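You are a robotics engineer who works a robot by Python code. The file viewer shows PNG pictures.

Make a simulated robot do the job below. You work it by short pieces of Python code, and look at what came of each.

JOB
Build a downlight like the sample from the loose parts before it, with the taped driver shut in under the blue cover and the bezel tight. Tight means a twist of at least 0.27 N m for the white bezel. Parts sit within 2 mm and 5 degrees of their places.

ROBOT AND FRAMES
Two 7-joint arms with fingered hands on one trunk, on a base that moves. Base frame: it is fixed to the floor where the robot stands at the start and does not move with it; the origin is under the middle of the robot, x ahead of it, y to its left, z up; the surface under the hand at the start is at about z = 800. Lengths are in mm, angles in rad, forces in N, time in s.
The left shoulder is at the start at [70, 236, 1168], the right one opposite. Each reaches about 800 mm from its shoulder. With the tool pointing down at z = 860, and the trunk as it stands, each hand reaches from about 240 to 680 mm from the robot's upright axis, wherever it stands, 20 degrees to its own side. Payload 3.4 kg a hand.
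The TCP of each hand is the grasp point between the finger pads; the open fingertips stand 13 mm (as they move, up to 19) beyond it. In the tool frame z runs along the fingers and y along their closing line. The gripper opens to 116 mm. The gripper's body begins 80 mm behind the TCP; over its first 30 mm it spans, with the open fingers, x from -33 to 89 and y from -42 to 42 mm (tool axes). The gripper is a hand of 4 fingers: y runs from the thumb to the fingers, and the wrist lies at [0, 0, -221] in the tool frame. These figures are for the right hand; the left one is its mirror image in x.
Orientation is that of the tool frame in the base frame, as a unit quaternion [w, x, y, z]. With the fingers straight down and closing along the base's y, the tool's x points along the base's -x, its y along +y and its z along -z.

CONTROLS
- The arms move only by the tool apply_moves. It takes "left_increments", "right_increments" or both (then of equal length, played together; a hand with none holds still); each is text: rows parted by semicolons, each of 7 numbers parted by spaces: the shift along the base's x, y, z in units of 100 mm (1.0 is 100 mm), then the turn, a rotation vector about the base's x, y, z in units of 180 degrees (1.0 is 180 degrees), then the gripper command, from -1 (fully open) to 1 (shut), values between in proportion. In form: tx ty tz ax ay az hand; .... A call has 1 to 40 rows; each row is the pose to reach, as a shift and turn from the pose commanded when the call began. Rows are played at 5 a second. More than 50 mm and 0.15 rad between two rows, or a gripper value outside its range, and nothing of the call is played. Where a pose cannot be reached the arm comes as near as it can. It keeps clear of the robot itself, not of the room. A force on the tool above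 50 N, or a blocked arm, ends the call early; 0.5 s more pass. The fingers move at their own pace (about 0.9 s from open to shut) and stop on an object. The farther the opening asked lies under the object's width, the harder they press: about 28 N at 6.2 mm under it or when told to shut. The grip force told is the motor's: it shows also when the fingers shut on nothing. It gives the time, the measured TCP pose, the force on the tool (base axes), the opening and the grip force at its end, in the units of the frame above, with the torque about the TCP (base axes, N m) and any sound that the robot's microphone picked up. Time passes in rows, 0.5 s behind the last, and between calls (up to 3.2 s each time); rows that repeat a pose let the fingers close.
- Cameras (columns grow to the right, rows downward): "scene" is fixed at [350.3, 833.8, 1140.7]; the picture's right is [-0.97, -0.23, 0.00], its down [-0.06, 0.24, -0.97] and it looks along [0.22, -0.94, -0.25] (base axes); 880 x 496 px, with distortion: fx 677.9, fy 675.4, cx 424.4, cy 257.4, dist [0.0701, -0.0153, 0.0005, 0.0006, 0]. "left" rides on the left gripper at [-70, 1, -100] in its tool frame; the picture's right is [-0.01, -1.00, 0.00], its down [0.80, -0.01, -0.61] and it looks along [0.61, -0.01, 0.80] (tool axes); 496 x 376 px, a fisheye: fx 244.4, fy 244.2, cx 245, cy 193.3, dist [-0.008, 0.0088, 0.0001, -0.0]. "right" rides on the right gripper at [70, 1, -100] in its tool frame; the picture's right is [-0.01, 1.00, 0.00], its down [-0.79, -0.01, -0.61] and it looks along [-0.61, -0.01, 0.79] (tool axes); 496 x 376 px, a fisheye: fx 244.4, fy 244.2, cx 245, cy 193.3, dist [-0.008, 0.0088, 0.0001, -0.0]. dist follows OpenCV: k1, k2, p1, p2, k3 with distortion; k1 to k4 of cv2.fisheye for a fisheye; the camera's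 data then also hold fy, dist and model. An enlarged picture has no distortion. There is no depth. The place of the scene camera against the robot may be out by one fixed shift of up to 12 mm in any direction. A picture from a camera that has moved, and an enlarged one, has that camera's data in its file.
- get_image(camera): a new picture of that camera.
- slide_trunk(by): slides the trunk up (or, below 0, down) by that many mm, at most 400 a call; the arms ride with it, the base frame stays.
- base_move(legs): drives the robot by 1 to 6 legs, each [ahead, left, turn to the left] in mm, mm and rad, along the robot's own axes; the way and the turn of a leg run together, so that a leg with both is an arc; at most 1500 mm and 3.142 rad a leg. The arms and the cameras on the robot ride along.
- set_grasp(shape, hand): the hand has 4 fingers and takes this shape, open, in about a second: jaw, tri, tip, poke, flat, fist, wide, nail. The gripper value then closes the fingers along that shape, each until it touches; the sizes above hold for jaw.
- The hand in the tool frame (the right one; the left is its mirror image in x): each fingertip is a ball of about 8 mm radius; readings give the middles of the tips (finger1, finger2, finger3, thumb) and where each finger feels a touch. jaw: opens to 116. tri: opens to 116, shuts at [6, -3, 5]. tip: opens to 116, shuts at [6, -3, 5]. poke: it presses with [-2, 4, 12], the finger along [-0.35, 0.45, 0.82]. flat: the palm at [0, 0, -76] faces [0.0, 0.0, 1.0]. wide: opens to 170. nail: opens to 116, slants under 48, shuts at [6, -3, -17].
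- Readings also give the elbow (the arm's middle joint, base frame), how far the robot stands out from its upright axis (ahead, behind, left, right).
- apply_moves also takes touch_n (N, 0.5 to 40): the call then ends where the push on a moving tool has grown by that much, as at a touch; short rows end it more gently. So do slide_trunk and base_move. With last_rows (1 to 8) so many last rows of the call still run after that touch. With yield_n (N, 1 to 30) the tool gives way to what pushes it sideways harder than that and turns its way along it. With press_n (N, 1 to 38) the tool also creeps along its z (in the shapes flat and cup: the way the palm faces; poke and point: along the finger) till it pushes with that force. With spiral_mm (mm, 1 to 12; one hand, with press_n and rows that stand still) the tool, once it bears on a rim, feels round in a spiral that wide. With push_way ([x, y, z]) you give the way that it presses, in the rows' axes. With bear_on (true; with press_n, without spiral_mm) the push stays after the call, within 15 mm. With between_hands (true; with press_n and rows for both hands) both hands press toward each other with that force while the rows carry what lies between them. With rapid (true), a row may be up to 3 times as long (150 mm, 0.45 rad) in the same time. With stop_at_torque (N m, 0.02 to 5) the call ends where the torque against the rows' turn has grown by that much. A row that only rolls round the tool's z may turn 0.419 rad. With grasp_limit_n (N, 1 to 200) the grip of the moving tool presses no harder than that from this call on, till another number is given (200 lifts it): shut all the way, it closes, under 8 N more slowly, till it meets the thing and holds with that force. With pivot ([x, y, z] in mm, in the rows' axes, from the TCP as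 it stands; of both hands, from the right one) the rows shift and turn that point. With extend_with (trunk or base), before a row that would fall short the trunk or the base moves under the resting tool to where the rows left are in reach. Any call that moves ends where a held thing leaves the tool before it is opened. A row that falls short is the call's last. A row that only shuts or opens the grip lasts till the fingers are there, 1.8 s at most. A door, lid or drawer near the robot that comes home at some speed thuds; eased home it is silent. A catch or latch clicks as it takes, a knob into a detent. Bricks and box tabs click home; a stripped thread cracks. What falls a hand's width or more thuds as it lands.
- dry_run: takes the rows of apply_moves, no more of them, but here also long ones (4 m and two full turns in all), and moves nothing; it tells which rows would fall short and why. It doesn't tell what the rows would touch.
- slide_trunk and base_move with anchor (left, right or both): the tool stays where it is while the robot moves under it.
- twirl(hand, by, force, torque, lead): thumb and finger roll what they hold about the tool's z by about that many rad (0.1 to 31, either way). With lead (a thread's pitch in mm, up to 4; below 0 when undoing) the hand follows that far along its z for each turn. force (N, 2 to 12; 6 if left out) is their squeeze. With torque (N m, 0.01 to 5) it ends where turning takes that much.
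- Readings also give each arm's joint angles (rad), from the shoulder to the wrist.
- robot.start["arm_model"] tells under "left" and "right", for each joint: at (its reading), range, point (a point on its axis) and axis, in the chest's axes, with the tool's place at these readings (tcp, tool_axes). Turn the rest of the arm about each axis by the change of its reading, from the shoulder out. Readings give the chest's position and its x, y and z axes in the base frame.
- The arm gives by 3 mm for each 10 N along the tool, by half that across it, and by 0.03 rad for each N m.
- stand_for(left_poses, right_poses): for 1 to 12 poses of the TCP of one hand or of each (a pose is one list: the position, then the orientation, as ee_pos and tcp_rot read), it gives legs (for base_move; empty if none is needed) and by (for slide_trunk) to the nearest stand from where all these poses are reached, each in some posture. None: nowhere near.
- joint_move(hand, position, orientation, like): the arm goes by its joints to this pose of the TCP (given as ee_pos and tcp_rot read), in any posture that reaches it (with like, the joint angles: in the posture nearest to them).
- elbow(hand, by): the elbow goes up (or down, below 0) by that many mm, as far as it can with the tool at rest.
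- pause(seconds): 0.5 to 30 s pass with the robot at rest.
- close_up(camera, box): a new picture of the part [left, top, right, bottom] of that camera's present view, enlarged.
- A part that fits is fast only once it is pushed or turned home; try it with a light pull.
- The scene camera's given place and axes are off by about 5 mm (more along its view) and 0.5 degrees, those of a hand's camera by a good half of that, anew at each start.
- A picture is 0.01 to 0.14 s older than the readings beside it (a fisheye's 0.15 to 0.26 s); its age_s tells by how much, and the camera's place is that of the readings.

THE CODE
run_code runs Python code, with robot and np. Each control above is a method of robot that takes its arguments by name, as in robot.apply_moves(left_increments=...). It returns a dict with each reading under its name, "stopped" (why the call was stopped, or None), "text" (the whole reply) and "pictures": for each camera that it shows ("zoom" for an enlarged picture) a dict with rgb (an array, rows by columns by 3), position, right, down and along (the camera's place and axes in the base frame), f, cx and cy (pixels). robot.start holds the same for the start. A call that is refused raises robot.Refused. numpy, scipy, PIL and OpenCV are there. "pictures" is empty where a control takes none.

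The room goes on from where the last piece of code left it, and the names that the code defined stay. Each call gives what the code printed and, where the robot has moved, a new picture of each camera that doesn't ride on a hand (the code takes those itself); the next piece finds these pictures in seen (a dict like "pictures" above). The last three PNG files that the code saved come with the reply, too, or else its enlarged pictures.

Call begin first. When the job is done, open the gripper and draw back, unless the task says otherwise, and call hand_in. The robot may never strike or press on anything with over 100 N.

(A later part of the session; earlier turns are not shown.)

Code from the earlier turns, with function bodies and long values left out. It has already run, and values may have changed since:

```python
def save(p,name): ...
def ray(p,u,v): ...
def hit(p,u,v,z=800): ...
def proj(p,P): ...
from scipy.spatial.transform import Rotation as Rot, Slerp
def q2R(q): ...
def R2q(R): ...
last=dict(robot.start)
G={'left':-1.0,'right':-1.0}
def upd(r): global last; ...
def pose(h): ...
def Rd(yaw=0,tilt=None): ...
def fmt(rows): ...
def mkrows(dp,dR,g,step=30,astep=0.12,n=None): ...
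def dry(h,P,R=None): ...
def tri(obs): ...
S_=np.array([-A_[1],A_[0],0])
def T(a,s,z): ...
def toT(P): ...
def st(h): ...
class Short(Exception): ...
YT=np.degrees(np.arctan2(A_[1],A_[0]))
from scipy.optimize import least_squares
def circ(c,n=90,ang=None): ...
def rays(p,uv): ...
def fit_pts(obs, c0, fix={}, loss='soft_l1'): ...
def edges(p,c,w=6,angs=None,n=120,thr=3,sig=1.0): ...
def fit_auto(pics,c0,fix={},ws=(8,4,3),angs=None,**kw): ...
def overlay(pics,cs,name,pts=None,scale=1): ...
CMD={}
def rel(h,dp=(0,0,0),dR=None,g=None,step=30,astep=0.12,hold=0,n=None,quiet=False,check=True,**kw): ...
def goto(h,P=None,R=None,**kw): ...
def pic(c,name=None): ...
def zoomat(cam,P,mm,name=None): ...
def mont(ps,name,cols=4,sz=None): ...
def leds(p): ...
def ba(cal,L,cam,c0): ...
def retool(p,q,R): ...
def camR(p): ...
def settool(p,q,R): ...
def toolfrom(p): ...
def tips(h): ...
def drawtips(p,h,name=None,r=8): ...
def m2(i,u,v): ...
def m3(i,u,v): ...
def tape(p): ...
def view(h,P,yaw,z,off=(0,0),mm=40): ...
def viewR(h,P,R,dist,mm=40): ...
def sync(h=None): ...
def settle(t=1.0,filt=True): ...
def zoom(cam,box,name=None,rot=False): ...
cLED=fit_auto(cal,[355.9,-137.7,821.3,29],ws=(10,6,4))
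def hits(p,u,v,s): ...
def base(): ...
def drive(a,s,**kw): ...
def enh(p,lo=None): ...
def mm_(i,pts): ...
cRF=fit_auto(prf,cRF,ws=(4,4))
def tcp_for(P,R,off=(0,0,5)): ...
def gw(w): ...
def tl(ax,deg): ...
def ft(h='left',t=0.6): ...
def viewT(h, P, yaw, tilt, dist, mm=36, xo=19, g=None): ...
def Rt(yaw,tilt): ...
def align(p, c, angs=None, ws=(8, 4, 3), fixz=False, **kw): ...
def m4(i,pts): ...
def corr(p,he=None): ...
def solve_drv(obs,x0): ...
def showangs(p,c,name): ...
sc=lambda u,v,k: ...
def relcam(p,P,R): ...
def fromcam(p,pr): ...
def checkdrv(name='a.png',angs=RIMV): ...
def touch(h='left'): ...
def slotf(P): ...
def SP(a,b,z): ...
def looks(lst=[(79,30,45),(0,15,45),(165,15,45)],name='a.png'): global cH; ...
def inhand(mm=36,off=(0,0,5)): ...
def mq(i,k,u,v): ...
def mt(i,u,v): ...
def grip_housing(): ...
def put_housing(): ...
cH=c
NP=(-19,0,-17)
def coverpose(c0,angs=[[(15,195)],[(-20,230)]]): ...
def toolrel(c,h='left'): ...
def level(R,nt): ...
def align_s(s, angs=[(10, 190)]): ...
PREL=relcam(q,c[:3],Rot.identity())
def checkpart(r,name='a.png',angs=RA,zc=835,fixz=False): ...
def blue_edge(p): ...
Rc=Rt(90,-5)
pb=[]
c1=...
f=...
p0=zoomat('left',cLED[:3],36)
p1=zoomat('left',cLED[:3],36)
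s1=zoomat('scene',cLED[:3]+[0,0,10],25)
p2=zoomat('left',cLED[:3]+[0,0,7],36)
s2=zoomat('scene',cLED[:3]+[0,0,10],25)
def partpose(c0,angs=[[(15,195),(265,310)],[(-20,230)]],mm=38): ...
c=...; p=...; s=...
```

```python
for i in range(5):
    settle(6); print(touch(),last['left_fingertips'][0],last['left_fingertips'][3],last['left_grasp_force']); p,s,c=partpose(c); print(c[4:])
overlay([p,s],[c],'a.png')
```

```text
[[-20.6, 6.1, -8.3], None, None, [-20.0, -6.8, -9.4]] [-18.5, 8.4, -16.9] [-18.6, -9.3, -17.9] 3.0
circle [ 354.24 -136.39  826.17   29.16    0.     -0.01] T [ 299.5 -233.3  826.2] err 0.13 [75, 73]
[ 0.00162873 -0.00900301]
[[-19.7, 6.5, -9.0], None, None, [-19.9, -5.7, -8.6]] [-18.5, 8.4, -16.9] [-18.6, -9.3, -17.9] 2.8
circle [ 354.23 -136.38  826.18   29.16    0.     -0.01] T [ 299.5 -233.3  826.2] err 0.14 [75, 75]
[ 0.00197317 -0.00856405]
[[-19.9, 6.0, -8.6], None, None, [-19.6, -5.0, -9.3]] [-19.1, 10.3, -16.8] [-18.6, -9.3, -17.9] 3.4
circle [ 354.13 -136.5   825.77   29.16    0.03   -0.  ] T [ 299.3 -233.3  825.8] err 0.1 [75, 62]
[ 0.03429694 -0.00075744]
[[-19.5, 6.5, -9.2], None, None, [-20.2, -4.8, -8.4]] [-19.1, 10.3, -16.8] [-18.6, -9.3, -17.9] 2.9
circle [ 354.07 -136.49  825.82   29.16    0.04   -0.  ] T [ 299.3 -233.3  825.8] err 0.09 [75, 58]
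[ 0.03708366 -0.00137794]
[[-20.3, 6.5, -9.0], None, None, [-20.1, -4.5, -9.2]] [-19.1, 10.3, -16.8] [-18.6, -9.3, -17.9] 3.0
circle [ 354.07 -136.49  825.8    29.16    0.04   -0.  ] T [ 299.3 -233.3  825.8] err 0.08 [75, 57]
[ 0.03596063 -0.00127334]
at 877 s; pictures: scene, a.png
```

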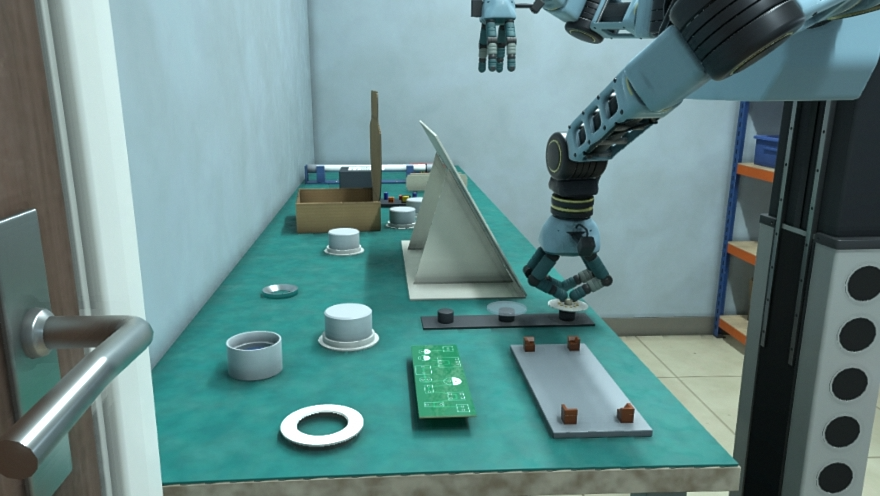

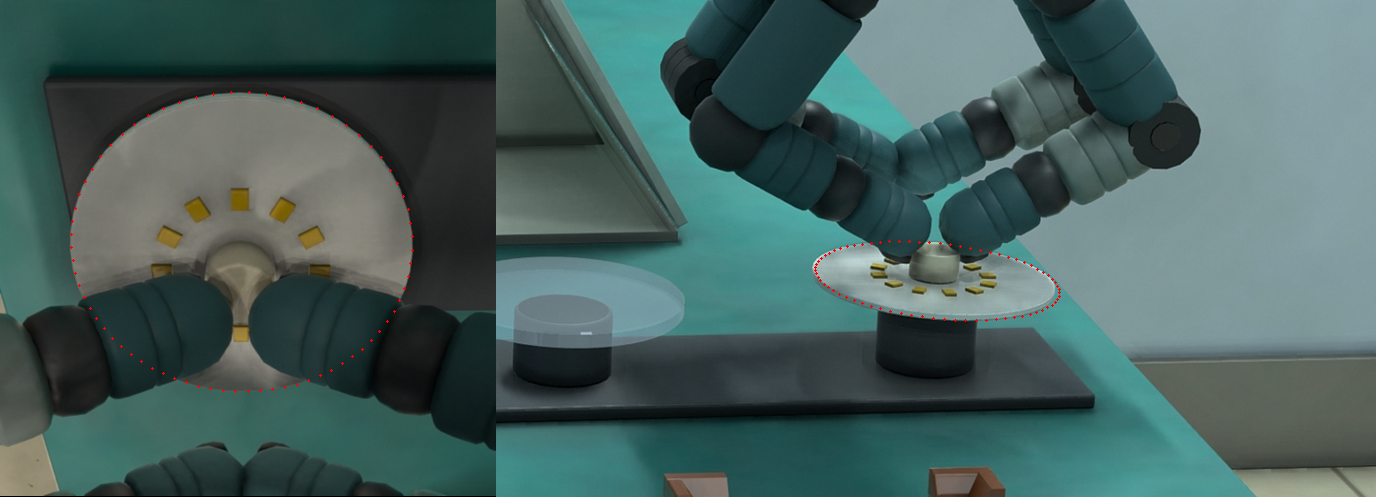

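```python
off,nt=toolrel(c); print(off,nt)
rel('left',(0,0,45),step=6,quiet=True)
goto('left',tcp_for(T(445,-82,872),Rc,off),Rc,step=10,quiet=True)
r=drive(215,-380); print(touch())
goto('left',tcp_for([cH[0],cH[1],870],Rc,off),Rc,step=6,quiet=True)
goto('left',tcp_for([cH[0],cH[1],850],Rc,off),Rc,step=4); settle(1.2)
def hover(r,c0,pa_=[(15,195),(265,310)],sa=[(-10,220)],ra=[(50,165)],fixz=True):
    global PREL
    p=zoomat('left',[cH[0],cH[1],842],44); s=zoomat('scene',[cH[0],cH[1],848],25)
    q=align(p,cH,angs=ra,ws=(6,3),fixz=fixz); qs=align_s(s,[(25,165)]); print(q['shift'].round(2),qs['shift'].round(2))
    c=fit_auto([q,qs],c0,fix={3:r},ws=(9,5,3),angs=[pa_,sa]); print('off',(c[:2]-cH[:2]).round(2),'tilt',c[4:].round(3))
    overlay([enh(q)],[c,cH],'a.png',scale=2); overlay([qs],[c,cH],'b.png',scale=1.5)
    PREL=relcam(q,c[:3],Rot.identity())
    return c
c=hover(29.16,np.r_[CMD['left'][0]+Rc.apply(off),29.16,0.02,0])
```

```text
[-21.18017622   0.74085224  -3.32011801] [ 0.07496348  0.03305174 -0.99663838]
base (array([ 212.1, -379.1, 1265.3]), np.float64(0.30144717063798676)) stop None
left [ 718.1 -101.1  871.1] 0.4 3.0
right [ 607.1 -718.5 1175.4] 116.1 0.0
[[-20.3, 6.5, -8.3], None, None, [-20.6, -4.2, -9.0]]
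left pos [727.3 110.3 847.8] z [ 0.028 -0.083 -0.996] y [-0.957 -0.291 -0.003] F [1.0, 0.4, -1.4] T [0.01, 0.0, -0.02] w 0.4 gf 3.0 stop None
   ! left_touch: [[-20.0, 5.6, -9.3], -, -, [-21.0, -4.5, -9.2]]
[-0.26 -0.51  0.  ] [-0.06  0.04 -0.2 ]
circle [720.53 131.02 849.29  29.16   0.04  -0.  ] T [727.6 -83.6 849.3] err 0.08 [75, 77]
off [ 0.37 -1.4 ] tilt [ 0.039 -0.004]
at 891 s; pictures: scene, a.png, b.png
```

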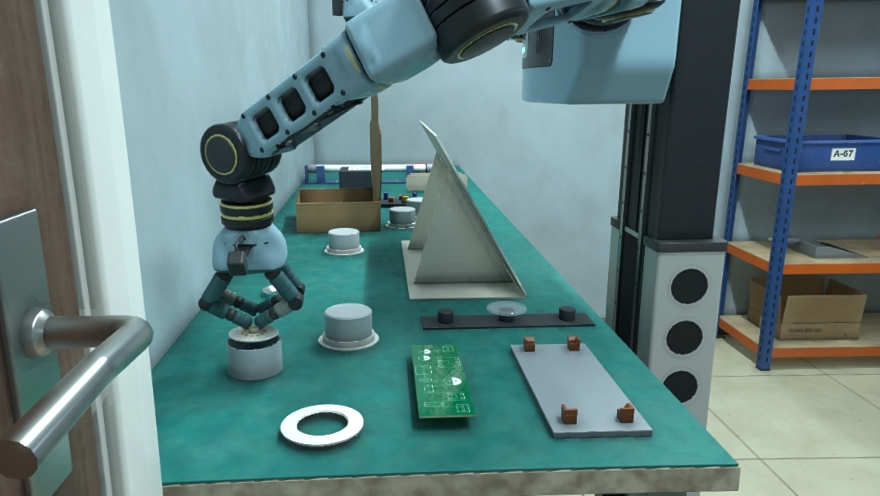

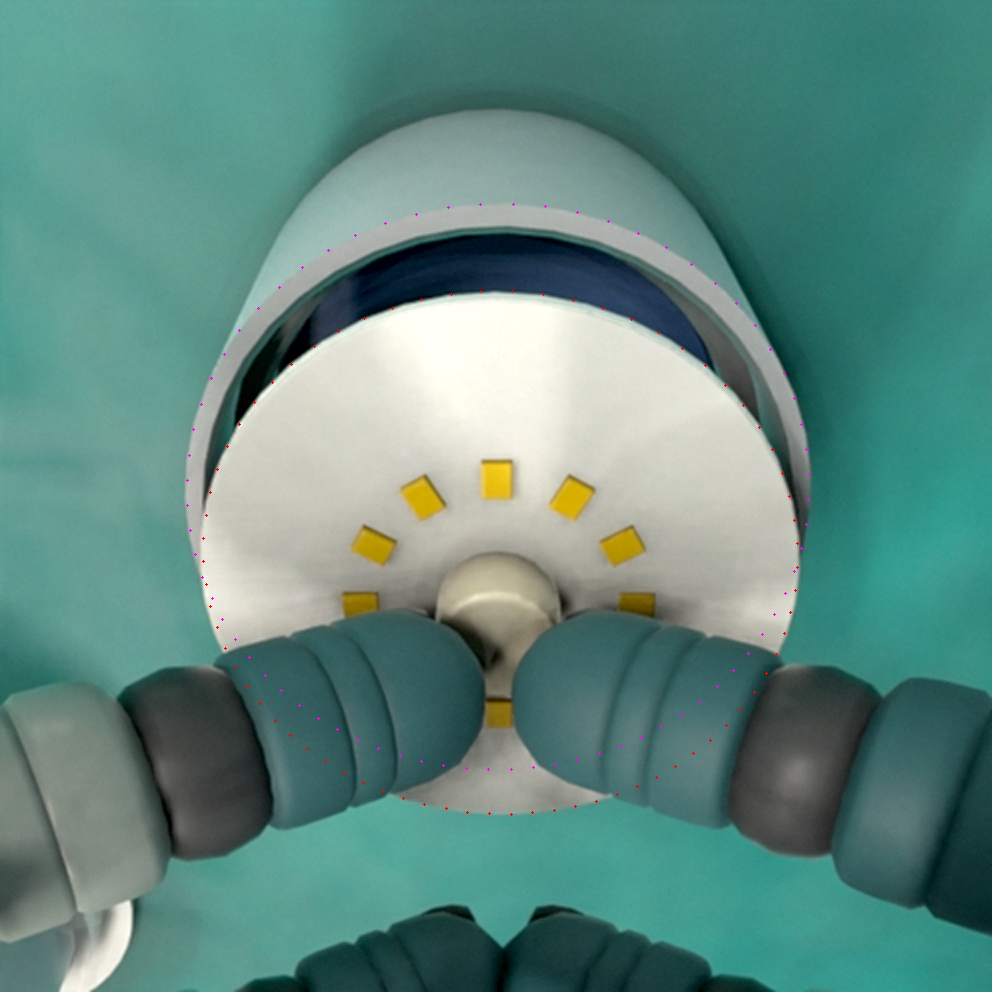

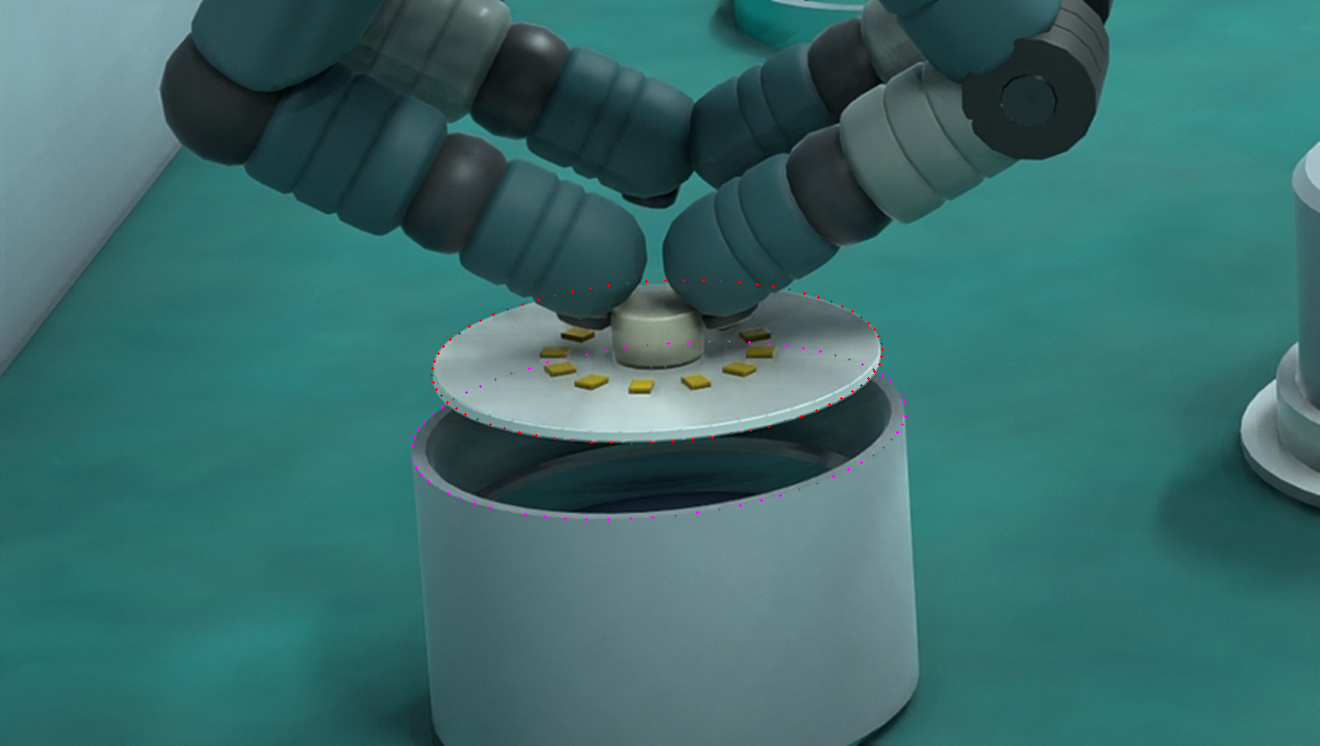

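```python
off,nt=toolrel(c); Rl=level(CMD['left'][1],nt)
goto('left',tcp_for([cH[0],cH[1],843.5],Rl,off),Rl,step=2,quiet=True); settle(1.2)
c=hover(29.16,np.r_[cH[0],cH[1],843.5,29.16,0,0],ra=[(20,195)])
```

```text
[-0.13  0.52  0.  ] [-0.09  0.03 -0.19]
circle [719.82 132.92 843.07  29.16  -0.01   0.  ] T [727.4 -81.5 843.1] err 0.08 [71, 76]
off [-0.34  0.5 ] tilt [-0.006  0.004]
at 893 s; pictures: scene, a.png, b.png
```

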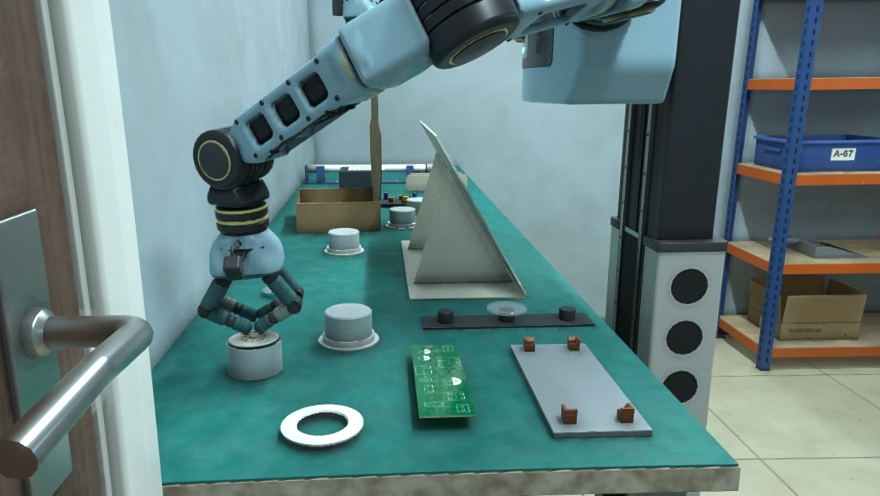

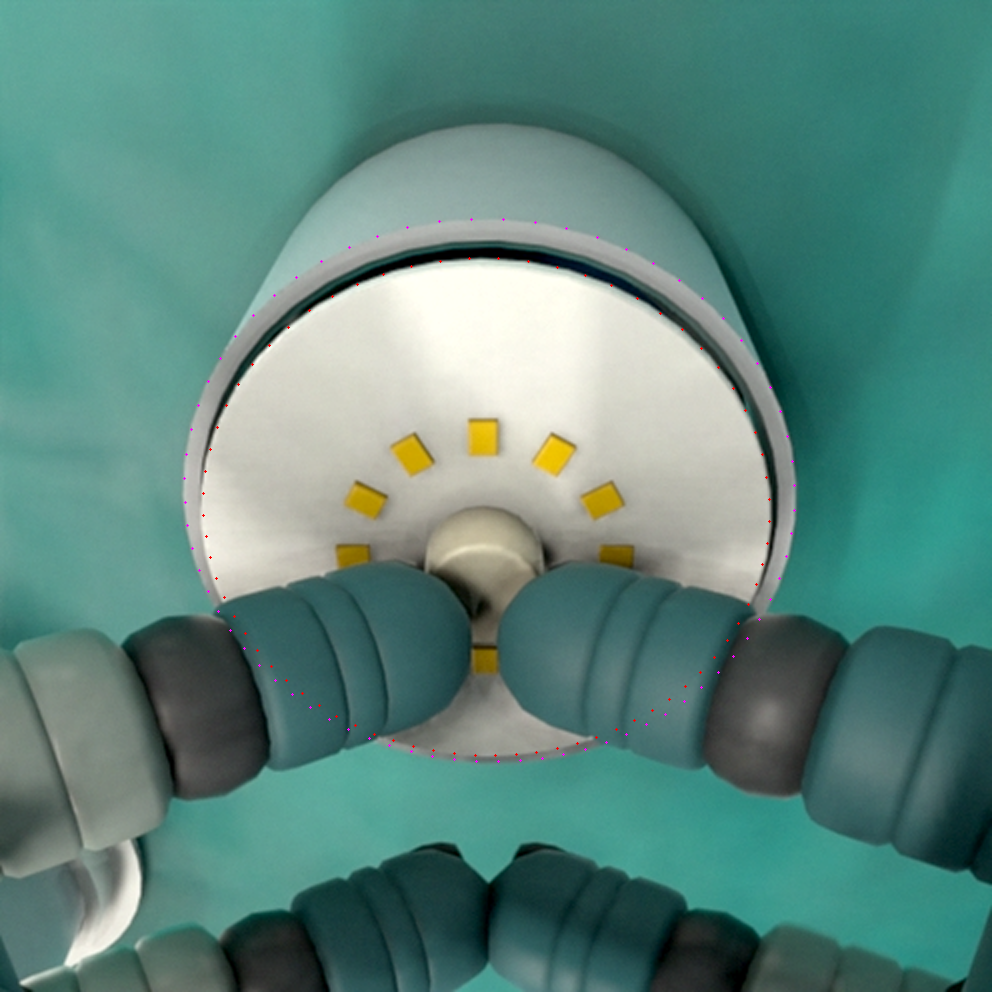

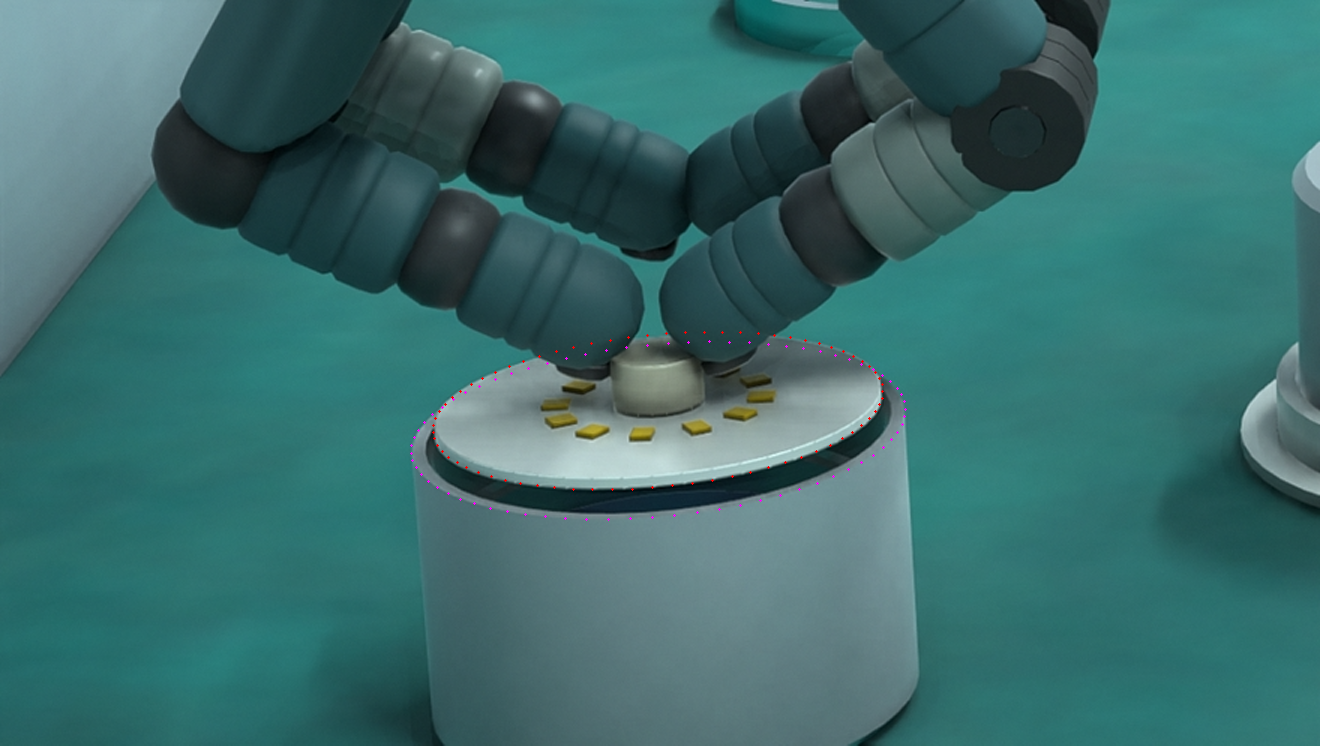

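```python
RA=[(20,195)]
P=c[:3]
for dz in (-1,-1,-1.2,-1.5,-2,-3,-2,-1.5):
    rel('left',((cH[0]-P[0])*.6,(cH[1]-P[1])*.6,dz),step=1,quiet=True); settle(0.9)
    P,q=checkpart(29.16,angs=RA)
    if np.linalg.norm(last['left_mean force'])>0.9: break
zoomat('scene',[cH[0],cH[1],845],25,'b.png');
```

```text
shift [-0.33  0.14  0.09] e 0.02 part off [  0.01  -0.76 841.84] F [-0.1, 0.04, -0.2] [[-19.6, 5.5, -9.1], None, None, [-21.4, -5.0, -9.5]]
shift [-0.41  0.21 -0.14] e 0.02 part off [ -0.06   0.06 841.2 ] F [-0.03, 0.19, -0.1] [[-20.2, 6.2, -8.4], None, None, [-21.0, -5.1, -8.7]]
shift [-0.3   0.46 -0.61] e 0.02 part off [ -0.1    0.72 839.48] F [-0.02, -0.29, 0.24] [[-20.0, 5.9, -9.3], None, None, [-20.8, -5.0, -8.6]]
shift [-0.31  0.49 -0.17] e 0.02 part off [ -0.24   0.19 837.99] F [-0.07, 0.11, -0.14] [[-20.2, 6.5, -8.9], None, None, [-21.3, -5.3, -9.0]]
shift [-0.25 -0.19 -0.25] e 0.03 part off [  0.06  -0.13 835.92] F [-0.11, 0.26, -0.2] [[-19.6, 5.8, -8.6], None, None, [-21.9, -4.6, -8.6]]
shift [-0.17  0.08  0.01] e 0.02 part off [  0.46  -0.37 833.39] F [-0.23, -0.33, -0.29] [[-19.7, 6.0, -9.4], None, None, [-20.9, -6.0, -9.2]]
shift [-0.68  0.3  -0.21] e 0.02 part off [ -0.28   0.2  831.31] F [-0.05, -0.01, -0.2] [[-20.3, 6.7, -9.1], None, None, [-20.8, -4.8, -8.1]]
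shift [-0.44 -0.42 -0.09] e 0.02 part off [  0.24  -0.36 830.33] F [0.12, 0.34, -0.04] [[-20.1, 6.0, -8.9], None, None, [-20.3, -4.9, -9.6]]
at 908 s; pictures: scene, a.png, b.png
```

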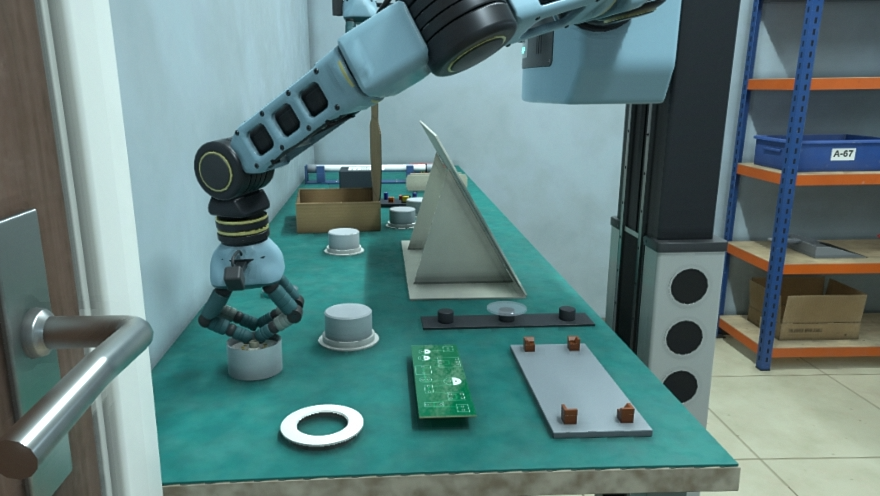

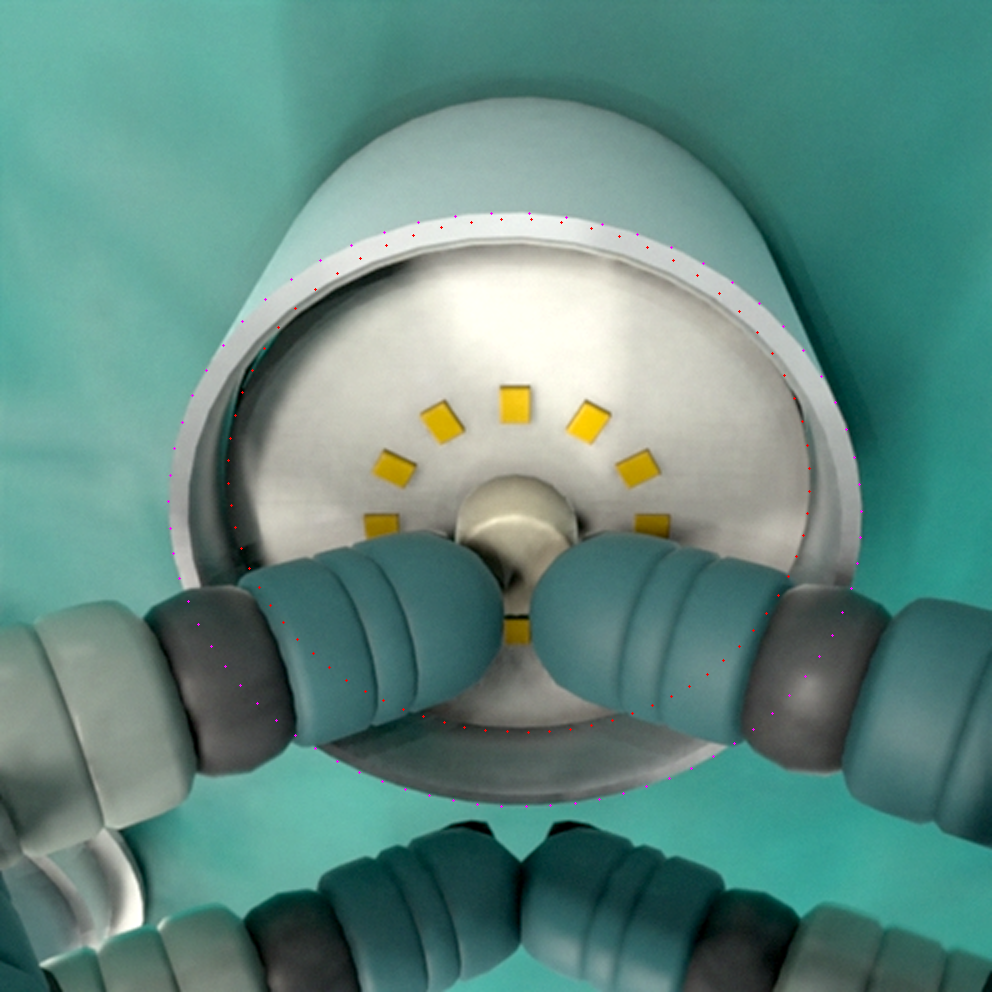

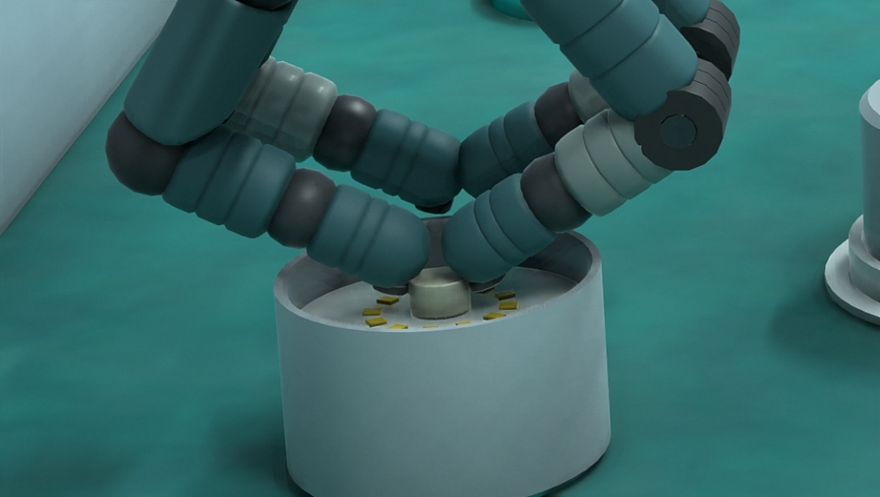

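```python
for i in range(7):
    rel('left',(0,0,-0.6),quiet=True); settle(0.7)
    P,q=checkpart(29.16,angs=RA)
    if last['left_mean force'][2]>0.7: break
r=rel('left',g=gw(10),hold=3); settle(0.5)
rel('left',(0,0,45),step=4,quiet=True)
upd(robot.set_grasp(shape='jaw',hand='left')); G['left']=-1
pv=looks()
def ledpose(pv):
    Ls=[leds(p) for p in pv]; print([len(l) for l in Ls])
    def f(x):
        t=x[5]+np.arange(12)*np.pi/6; P=circ([x[0],x[1],x[2],13.54,x[3],x[4]],ang=t); o=[]
        for p,l in zip(pv,Ls):
            if len(l)==0: continue
            uv=proj(p,P); j=np.linalg.norm(l[:,None]-uv[None],axis=2).argmin(1); o.append((l-uv[j]).ravel())
        return np.concatenate(o)
    best=min((least_squares(f,[cH[0],cH[1],829.5,0,0,ph_],loss='soft_l1') for ph_ in (0,0.17,0.35)),key=lambda s:s.cost)
    print('LED ring',(best.x[:3]-[cH[0],cH[1],0]).round(2),'tilt',best.x[3:5].round(3),'res',np.median(np.abs(best.fun)).round(2)); return best.x
xl=ledpose(pv)
```

```text
shift [-0.52 -0.44  0.16] e 0.03 part off [  0.22  -0.35 830.3 ] F [-0.37, 0.07, 0.11] [[-20.3, 6.0, -9.4], None, None, [-21.2, -5.2, -8.9]]
shift [-0.08  0.1   0.31] e 0.02 part off [  0.36  -0.58 829.61] F [0.29, 0.05, -0.02] [[-20.0, 6.3, -8.9], None, None, [-20.7, -5.2, -9.3]]
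shift [ 0.02 -0.43  0.11] e 0.02 part off [  0.39  -0.61 828.9 ] F [0.08, 0.46, -0.35] [[-20.0, 6.9, -8.6], None, None, [-21.4, -4.9, -9.0]]
shift [-0.38  0.12 -0.13] e 0.02 part off [  0.34   0.18 828.24] F [-0.09, 0.35, 0.14] [[-20.1, 6.5, -9.3], None, None, [-22.0, -5.2, -8.7]]
shift [-0.63 -0.12  0.08] e 0.02 part off [  0.43  -0.02 827.72] F [-0.34, 0.3, 0.28] [[-20.1, 6.1, -9.3], None, None, [-19.9, -4.3, -9.2]]
shift [-0.62 -0.2   0.16] e 0.02 part off [  0.44  -0.11 827.39] F [-0.29, 0.59, 0.8] [[-20.4, 6.2, -8.7], None, None, [-20.2, -5.0, -8.7]]
left pos [726.4 113.  826.6] z [-0.019 -0.073 -0.997] y [-0.955 -0.292  0.04 ] F [0.7, 0.1, 0.3] T [-0.05, 0.01, 0.03] w 10.0 gf 0.0 stop None
circle [720.31 132.42 840.14  32.1 ] T [727.8 -82.2 840.1] err 0.16 [113, 76, 109]
[12, 12, 12]
LED ring [  0.48  -0.2  829.12] tilt [-0.    -0.002] res 0.06
at 934 s; pictures: scene, a.png
```

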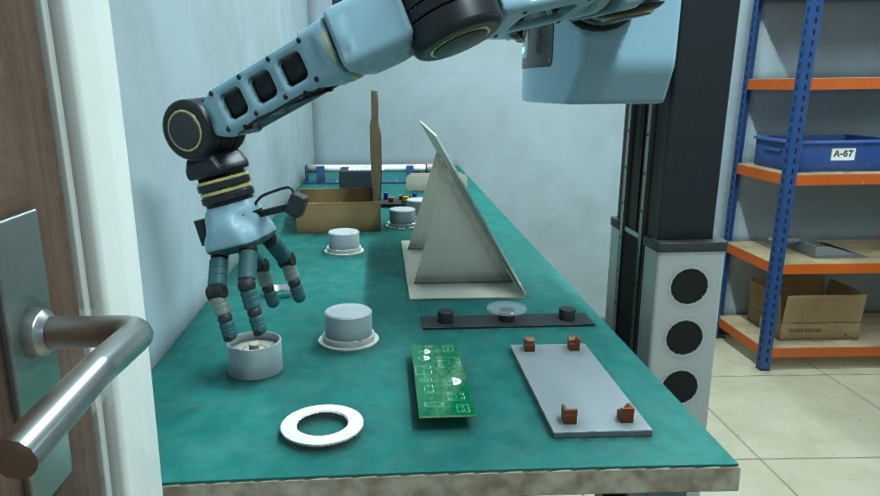

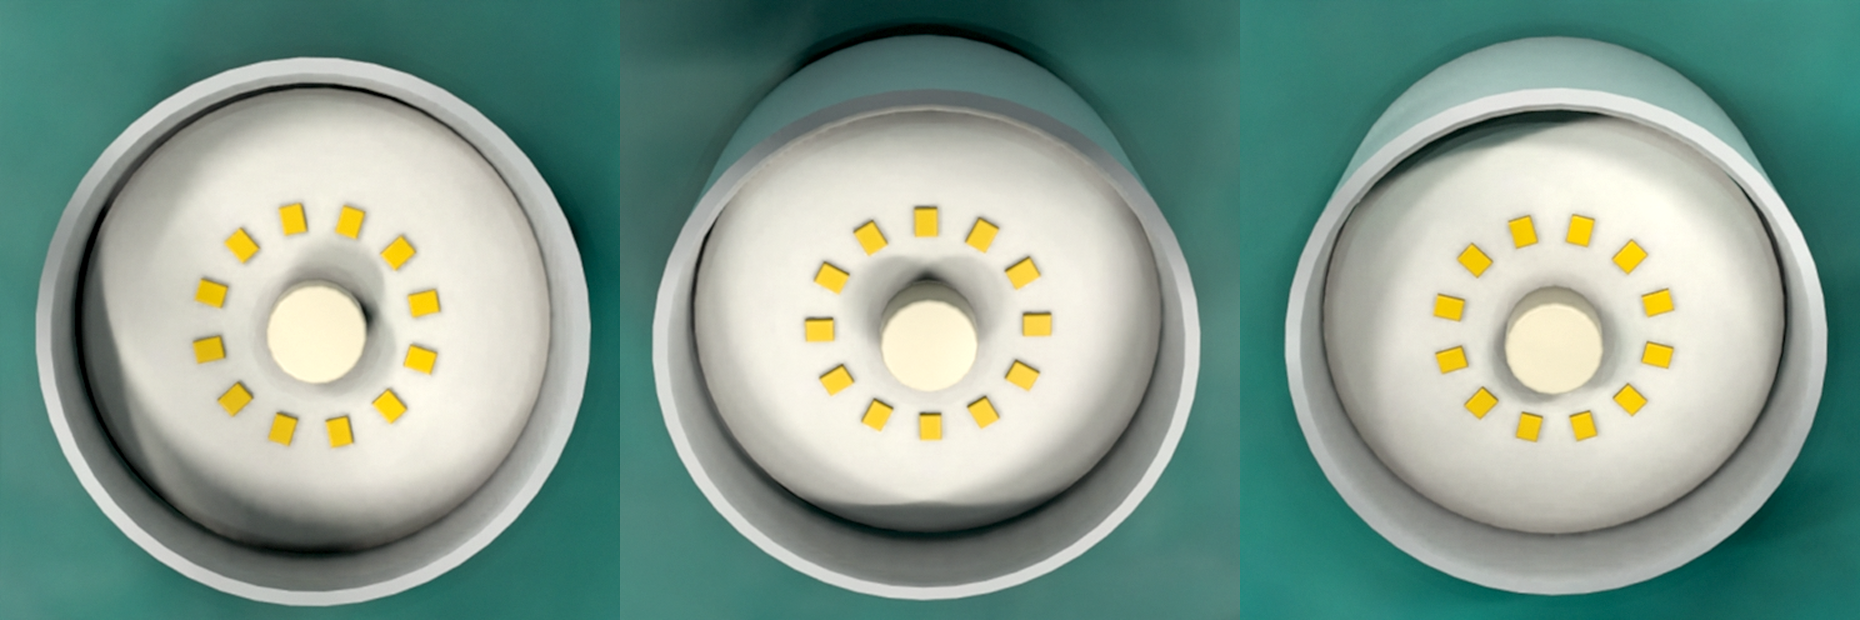

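```python
Rr=Rd(YT+90)
goto('left',T(730,-200,900),Rr,g=gw(66),quiet=True)
goto('left',tcp_for([cRF[0],cRF[1],880],Rr),Rr,step=20); print(toT(np.array(last['left_elbow'])),last['left_joint angles'])
dry('left',tcp_for([cRF[0],cRF[1],808],Rr),Rr)
settle(); p0=zoomat('left',cRF[:3],40)
goto('left',tcp_for([cRF[0],cRF[1],835],Rr),Rr,step=10); settle(1.2); print(toT(np.array(last['left_elbow'])))
p=zoomat('left',cRF[:3],44); c1=fit_auto([p],cRF,fix={2:cRF[2],3:cRF[3]},ws=(6,4,3)); overlay([enh(p0),enh(p)],[c1],'a.png')
```

```text
left pos [ 825.1 -162.4  884.7] z [ 0. -0. -1.] y [-0.958 -0.285  0.   ] F [0.6, 0.4, 0.6] T [0.0, 0.0, 0.02] w 66.1 gf 0.1 stop None
[ 547.6 -181.4 1205. ] [1.354, -0.037, -1.805, 0.878, -1.6, 1.258, 0.935]
every row is in reach
left fingertips at the last pose, as now bent (base frame): [[780.0, -158.0, 808.0], [791.0, -194.0, 808.0], [869.0, -170.0, 808.0], [858.0, -133.0, 808.0]]
left pos [ 825.1 -163.3  839.3] z [-0.002  0.001 -1.   ] y [-0.958 -0.285  0.001] F [-0.7, -0.1, 0.3] T [-0.02, 0.0, 0.02] w 66.1 gf 0.1 stop None
[ 533.2 -199.8 1174.8]
circle [ 825.03 -163.55  808.7    29.1 ] T [ 742.1 -395.8  808.7] err 0.28 [110]
at 944 s; pictures: scene, a.png
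```

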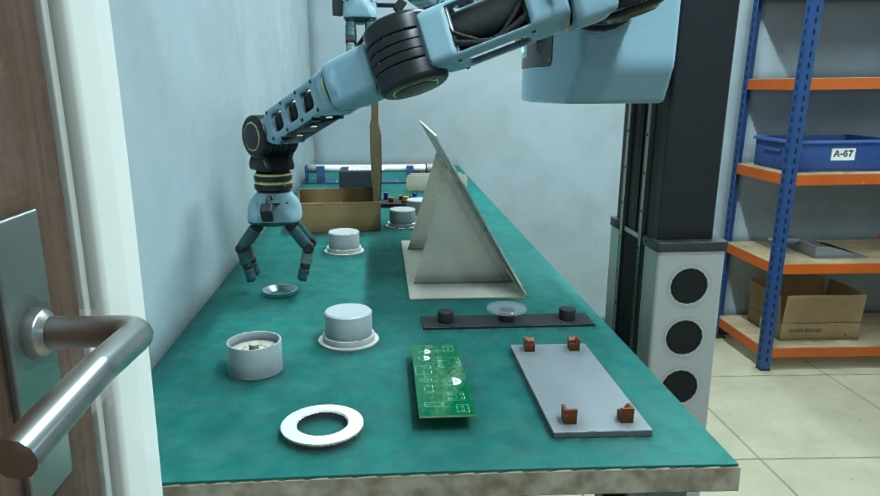

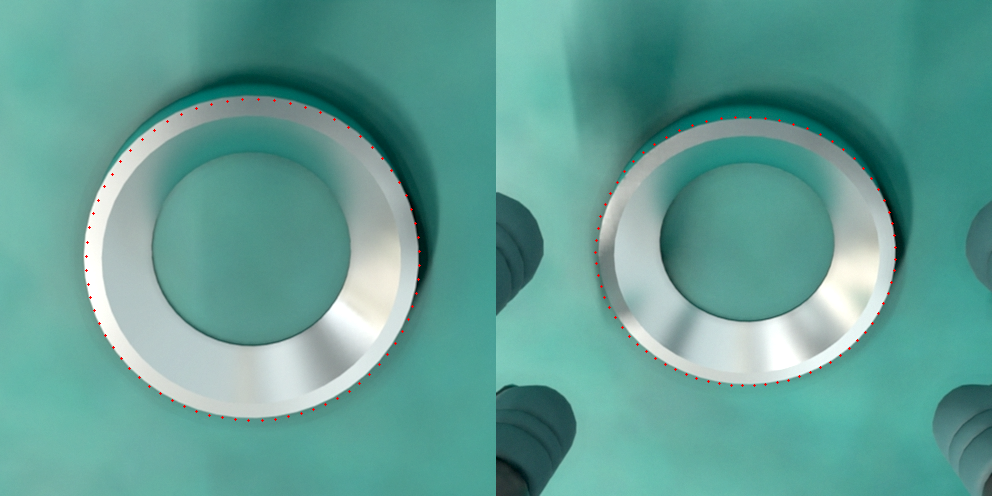

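```python
c1=fit_auto([p],cRF,fix={3:cRF[3]},ws=(6,4,3))
rel('left',g=gw(54),hold=2,quiet=True)
goto('left',tcp_for([c1[0],c1[1],813],Rr),Rr,step=5,quiet=True); settle()
p=zoomat('left',cRF[:3],44); c1=fit_auto([p],c1,fix={3:cRF[3]},ws=(6,4,3)); q,R=p['tool']; d=c1[:3]-(q+R.apply([0,0,5])); print(d)
rel('left',(d[0]*.7,d[1]*.7,-1),quiet=True)
for i in range(14):
    rel('left',(0,0,-0.5),quiet=True); f,_=ft()
    if f[2]>0.7: break
print(CMD['left'][0]+Rr.apply([0,0,5]),f,touch())
r=rel('left',g=gw(30),hold=5,grasp_limit_n=5); print(last['left_fingertips'],last['left_mean force'])
p1=zoomat('left',cRF[:3],44); s1=zoomat('scene',cRF[:3]+[0,0,10],25)
rel('left',(0,0,8),step=1); settle(3); print(last['left_fingertips'],touch())
p2=zoomat('left',cRF[:3]+[0,0,7],44); s2=zoomat('scene',cRF[:3]+[0,0,10],25)
mont([p,p1,p2],'a.png'); mont([s1,s2],'b.png')
```

```text
circle [ 825.46 -164.21  807.09   29.1 ] T [ 742.4 -396.5  807.1] err 0.0 [118]
circle [ 825.06 -163.18  809.05   29.1 ] T [ 742.3 -395.4  809.1] err 0.0 [119]
[-1.04487315  0.76067195 -3.95457285]
[ 824.81633851 -163.6495026   807.46      ] [0.2  0.16 2.83] [[-18.1, 38.7, 12.8], [20.0, 38.0, 11.9], [20.5, -38.0, 12.6], None]
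left pos [ 823.5 -165.3  814.1] z [-0.002  0.001 -1.   ] y [-0.958 -0.285  0.001] F [-1.0, -1.1, 3.5] T [-0.05, 0.05, 0.0] w 44.1 gf 4.4 stop None
   ! left_touch: [[-17.0, 26.7, 5.6], [15.9, 25.2, 5.5], [16.1, -26.0, 6.3], [-17.6, -24.5, 3.7]]
[[-19.2, 30.0, 3.9], [19.4, 30.2, 4.5], [19.2, -29.4, 4.5], [-19.3, -28.9, 3.4]] [-0.73, -0.18, 2.79]
left pos [ 823.6 -163.7  820.1] z [ 0.001  0.002 -1.   ] y [-0.958 -0.285 -0.002] F [0.8, 0.7, 0.4] T [-0.02, -0.01, 0.02] w 44.1 gf 5.1 stop None
   ! left_touch: [[-16.0, 25.4, 3.5], [14.2, 24.7, 4.3], [14.3, -23.1, 4.0], [-16.3, -24.3, 4.4]]
[[-19.2, 30.0, 3.9], [19.4, 30.2, 4.5], [19.2, -29.4, 4.5], [-19.3, -28.9, 3.4]] [[-15.9, 25.3, 3.7], [15.8, 25.0, 4.5], [15.2, -24.0, 3.3], [-17.7, -24.4, 4.2]]
at 964 s; pictures: scene, a.png, b.png
```

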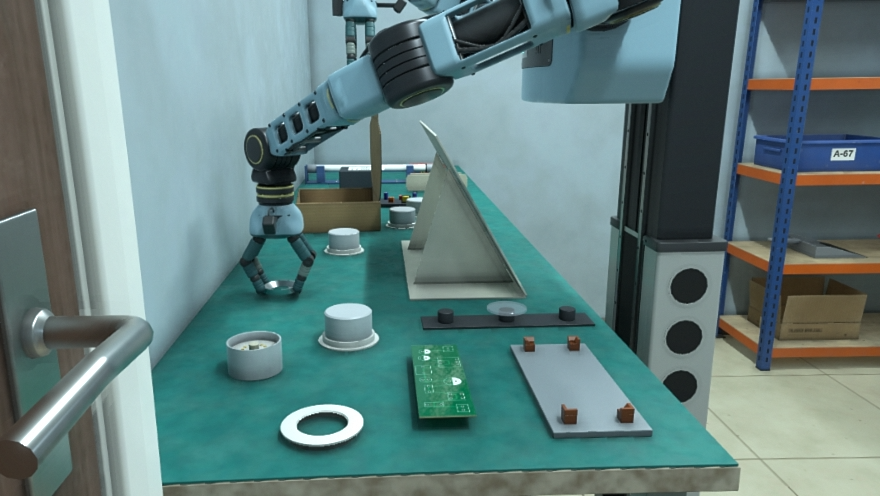

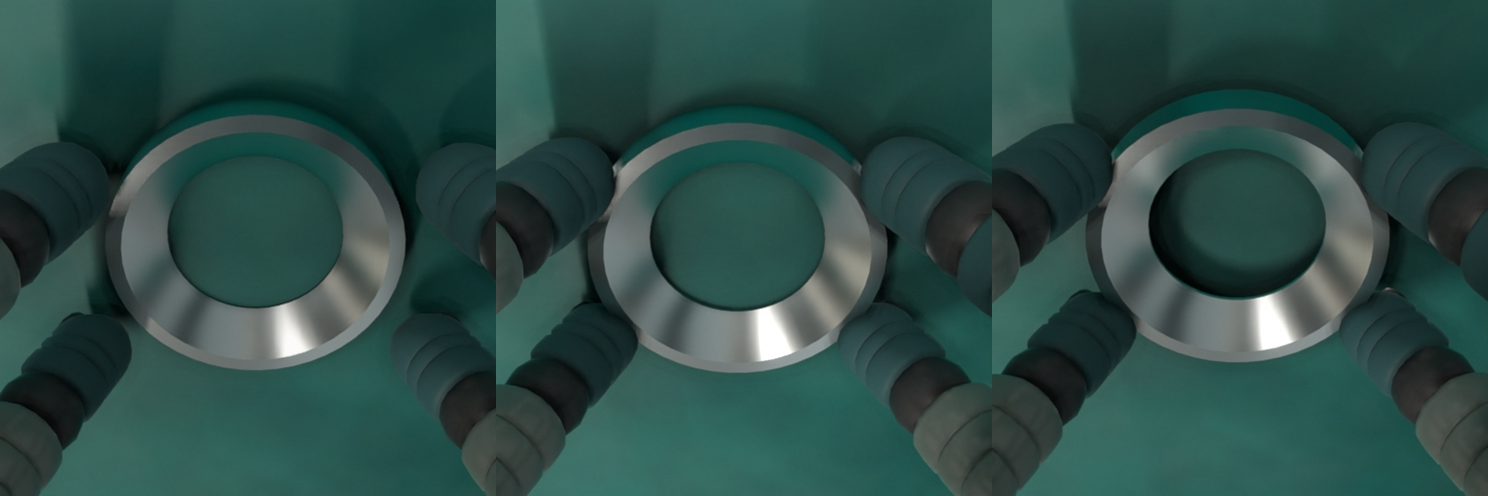

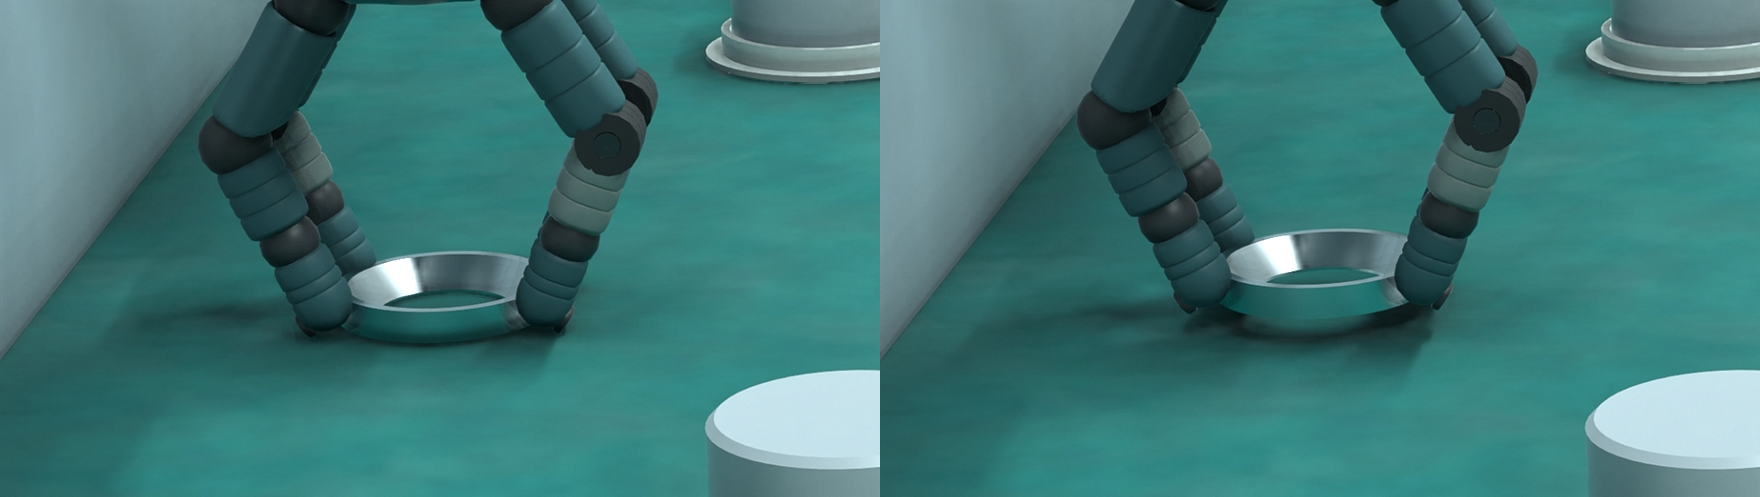

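```python
p=zoomat('left',cRF[:3]+[0,0,7],44)
c=fit_auto([p],[825,-163.4,815.5,29.1],fix={3:29.1},ws=(8,4,3),angs=[[(70,145),(250,325),(5,28),(186,208)]]); off,nt=toolrel(c); print(off)
rel('left',(0,0,60),step=8,quiet=True)
goto('left',tcp_for([cH[0],cH[1],876],Rr,off),Rr,step=15,quiet=True)
goto('left',tcp_for([cH[0],cH[1],853],Rr,off),Rr,step=4); settle(1.2)
c=hover(29.1,np.r_[CMD['left'][0]+Rr.apply(off),29.1,0,0],pa_=[(70,145),(250,325),(5,28),(186,208)],sa=[(50,120),(250,320)],ra=[(60,155)])
```

```text
circle [ 824.26 -162.84  816.23   29.1 ] T [ 741.6 -394.9  816.2] err 0.04 [65]
[-0.92209004  0.14966162  4.19717836]
left pos [720.6 131.2 857.5] z [ 0. -0. -1.] y [-0.958 -0.285  0.   ] F [-0.2, -0.1, -0.1] T [0.02, 0.01, 0.0] w 43.0 gf 4.8 stop None
   ! left_touch: [[-16.2, 24.4, 4.9], [15.3, 24.0, 3.7], [16.3, -23.7, 4.2], [-15.4, -24.0, 4.9]]
[ 0.29 -0.48  0.  ] [-0.13  0.17 -0.74]
circle [721.06 131.94 853.49  29.1    0.     0.02] T [728.3 -82.8 853.5] err 0.14 [65, 28]
off [ 0.75 -0.49] tilt [0.005 0.017]
at 974 s; pictures: scene, a.png, b.png
```

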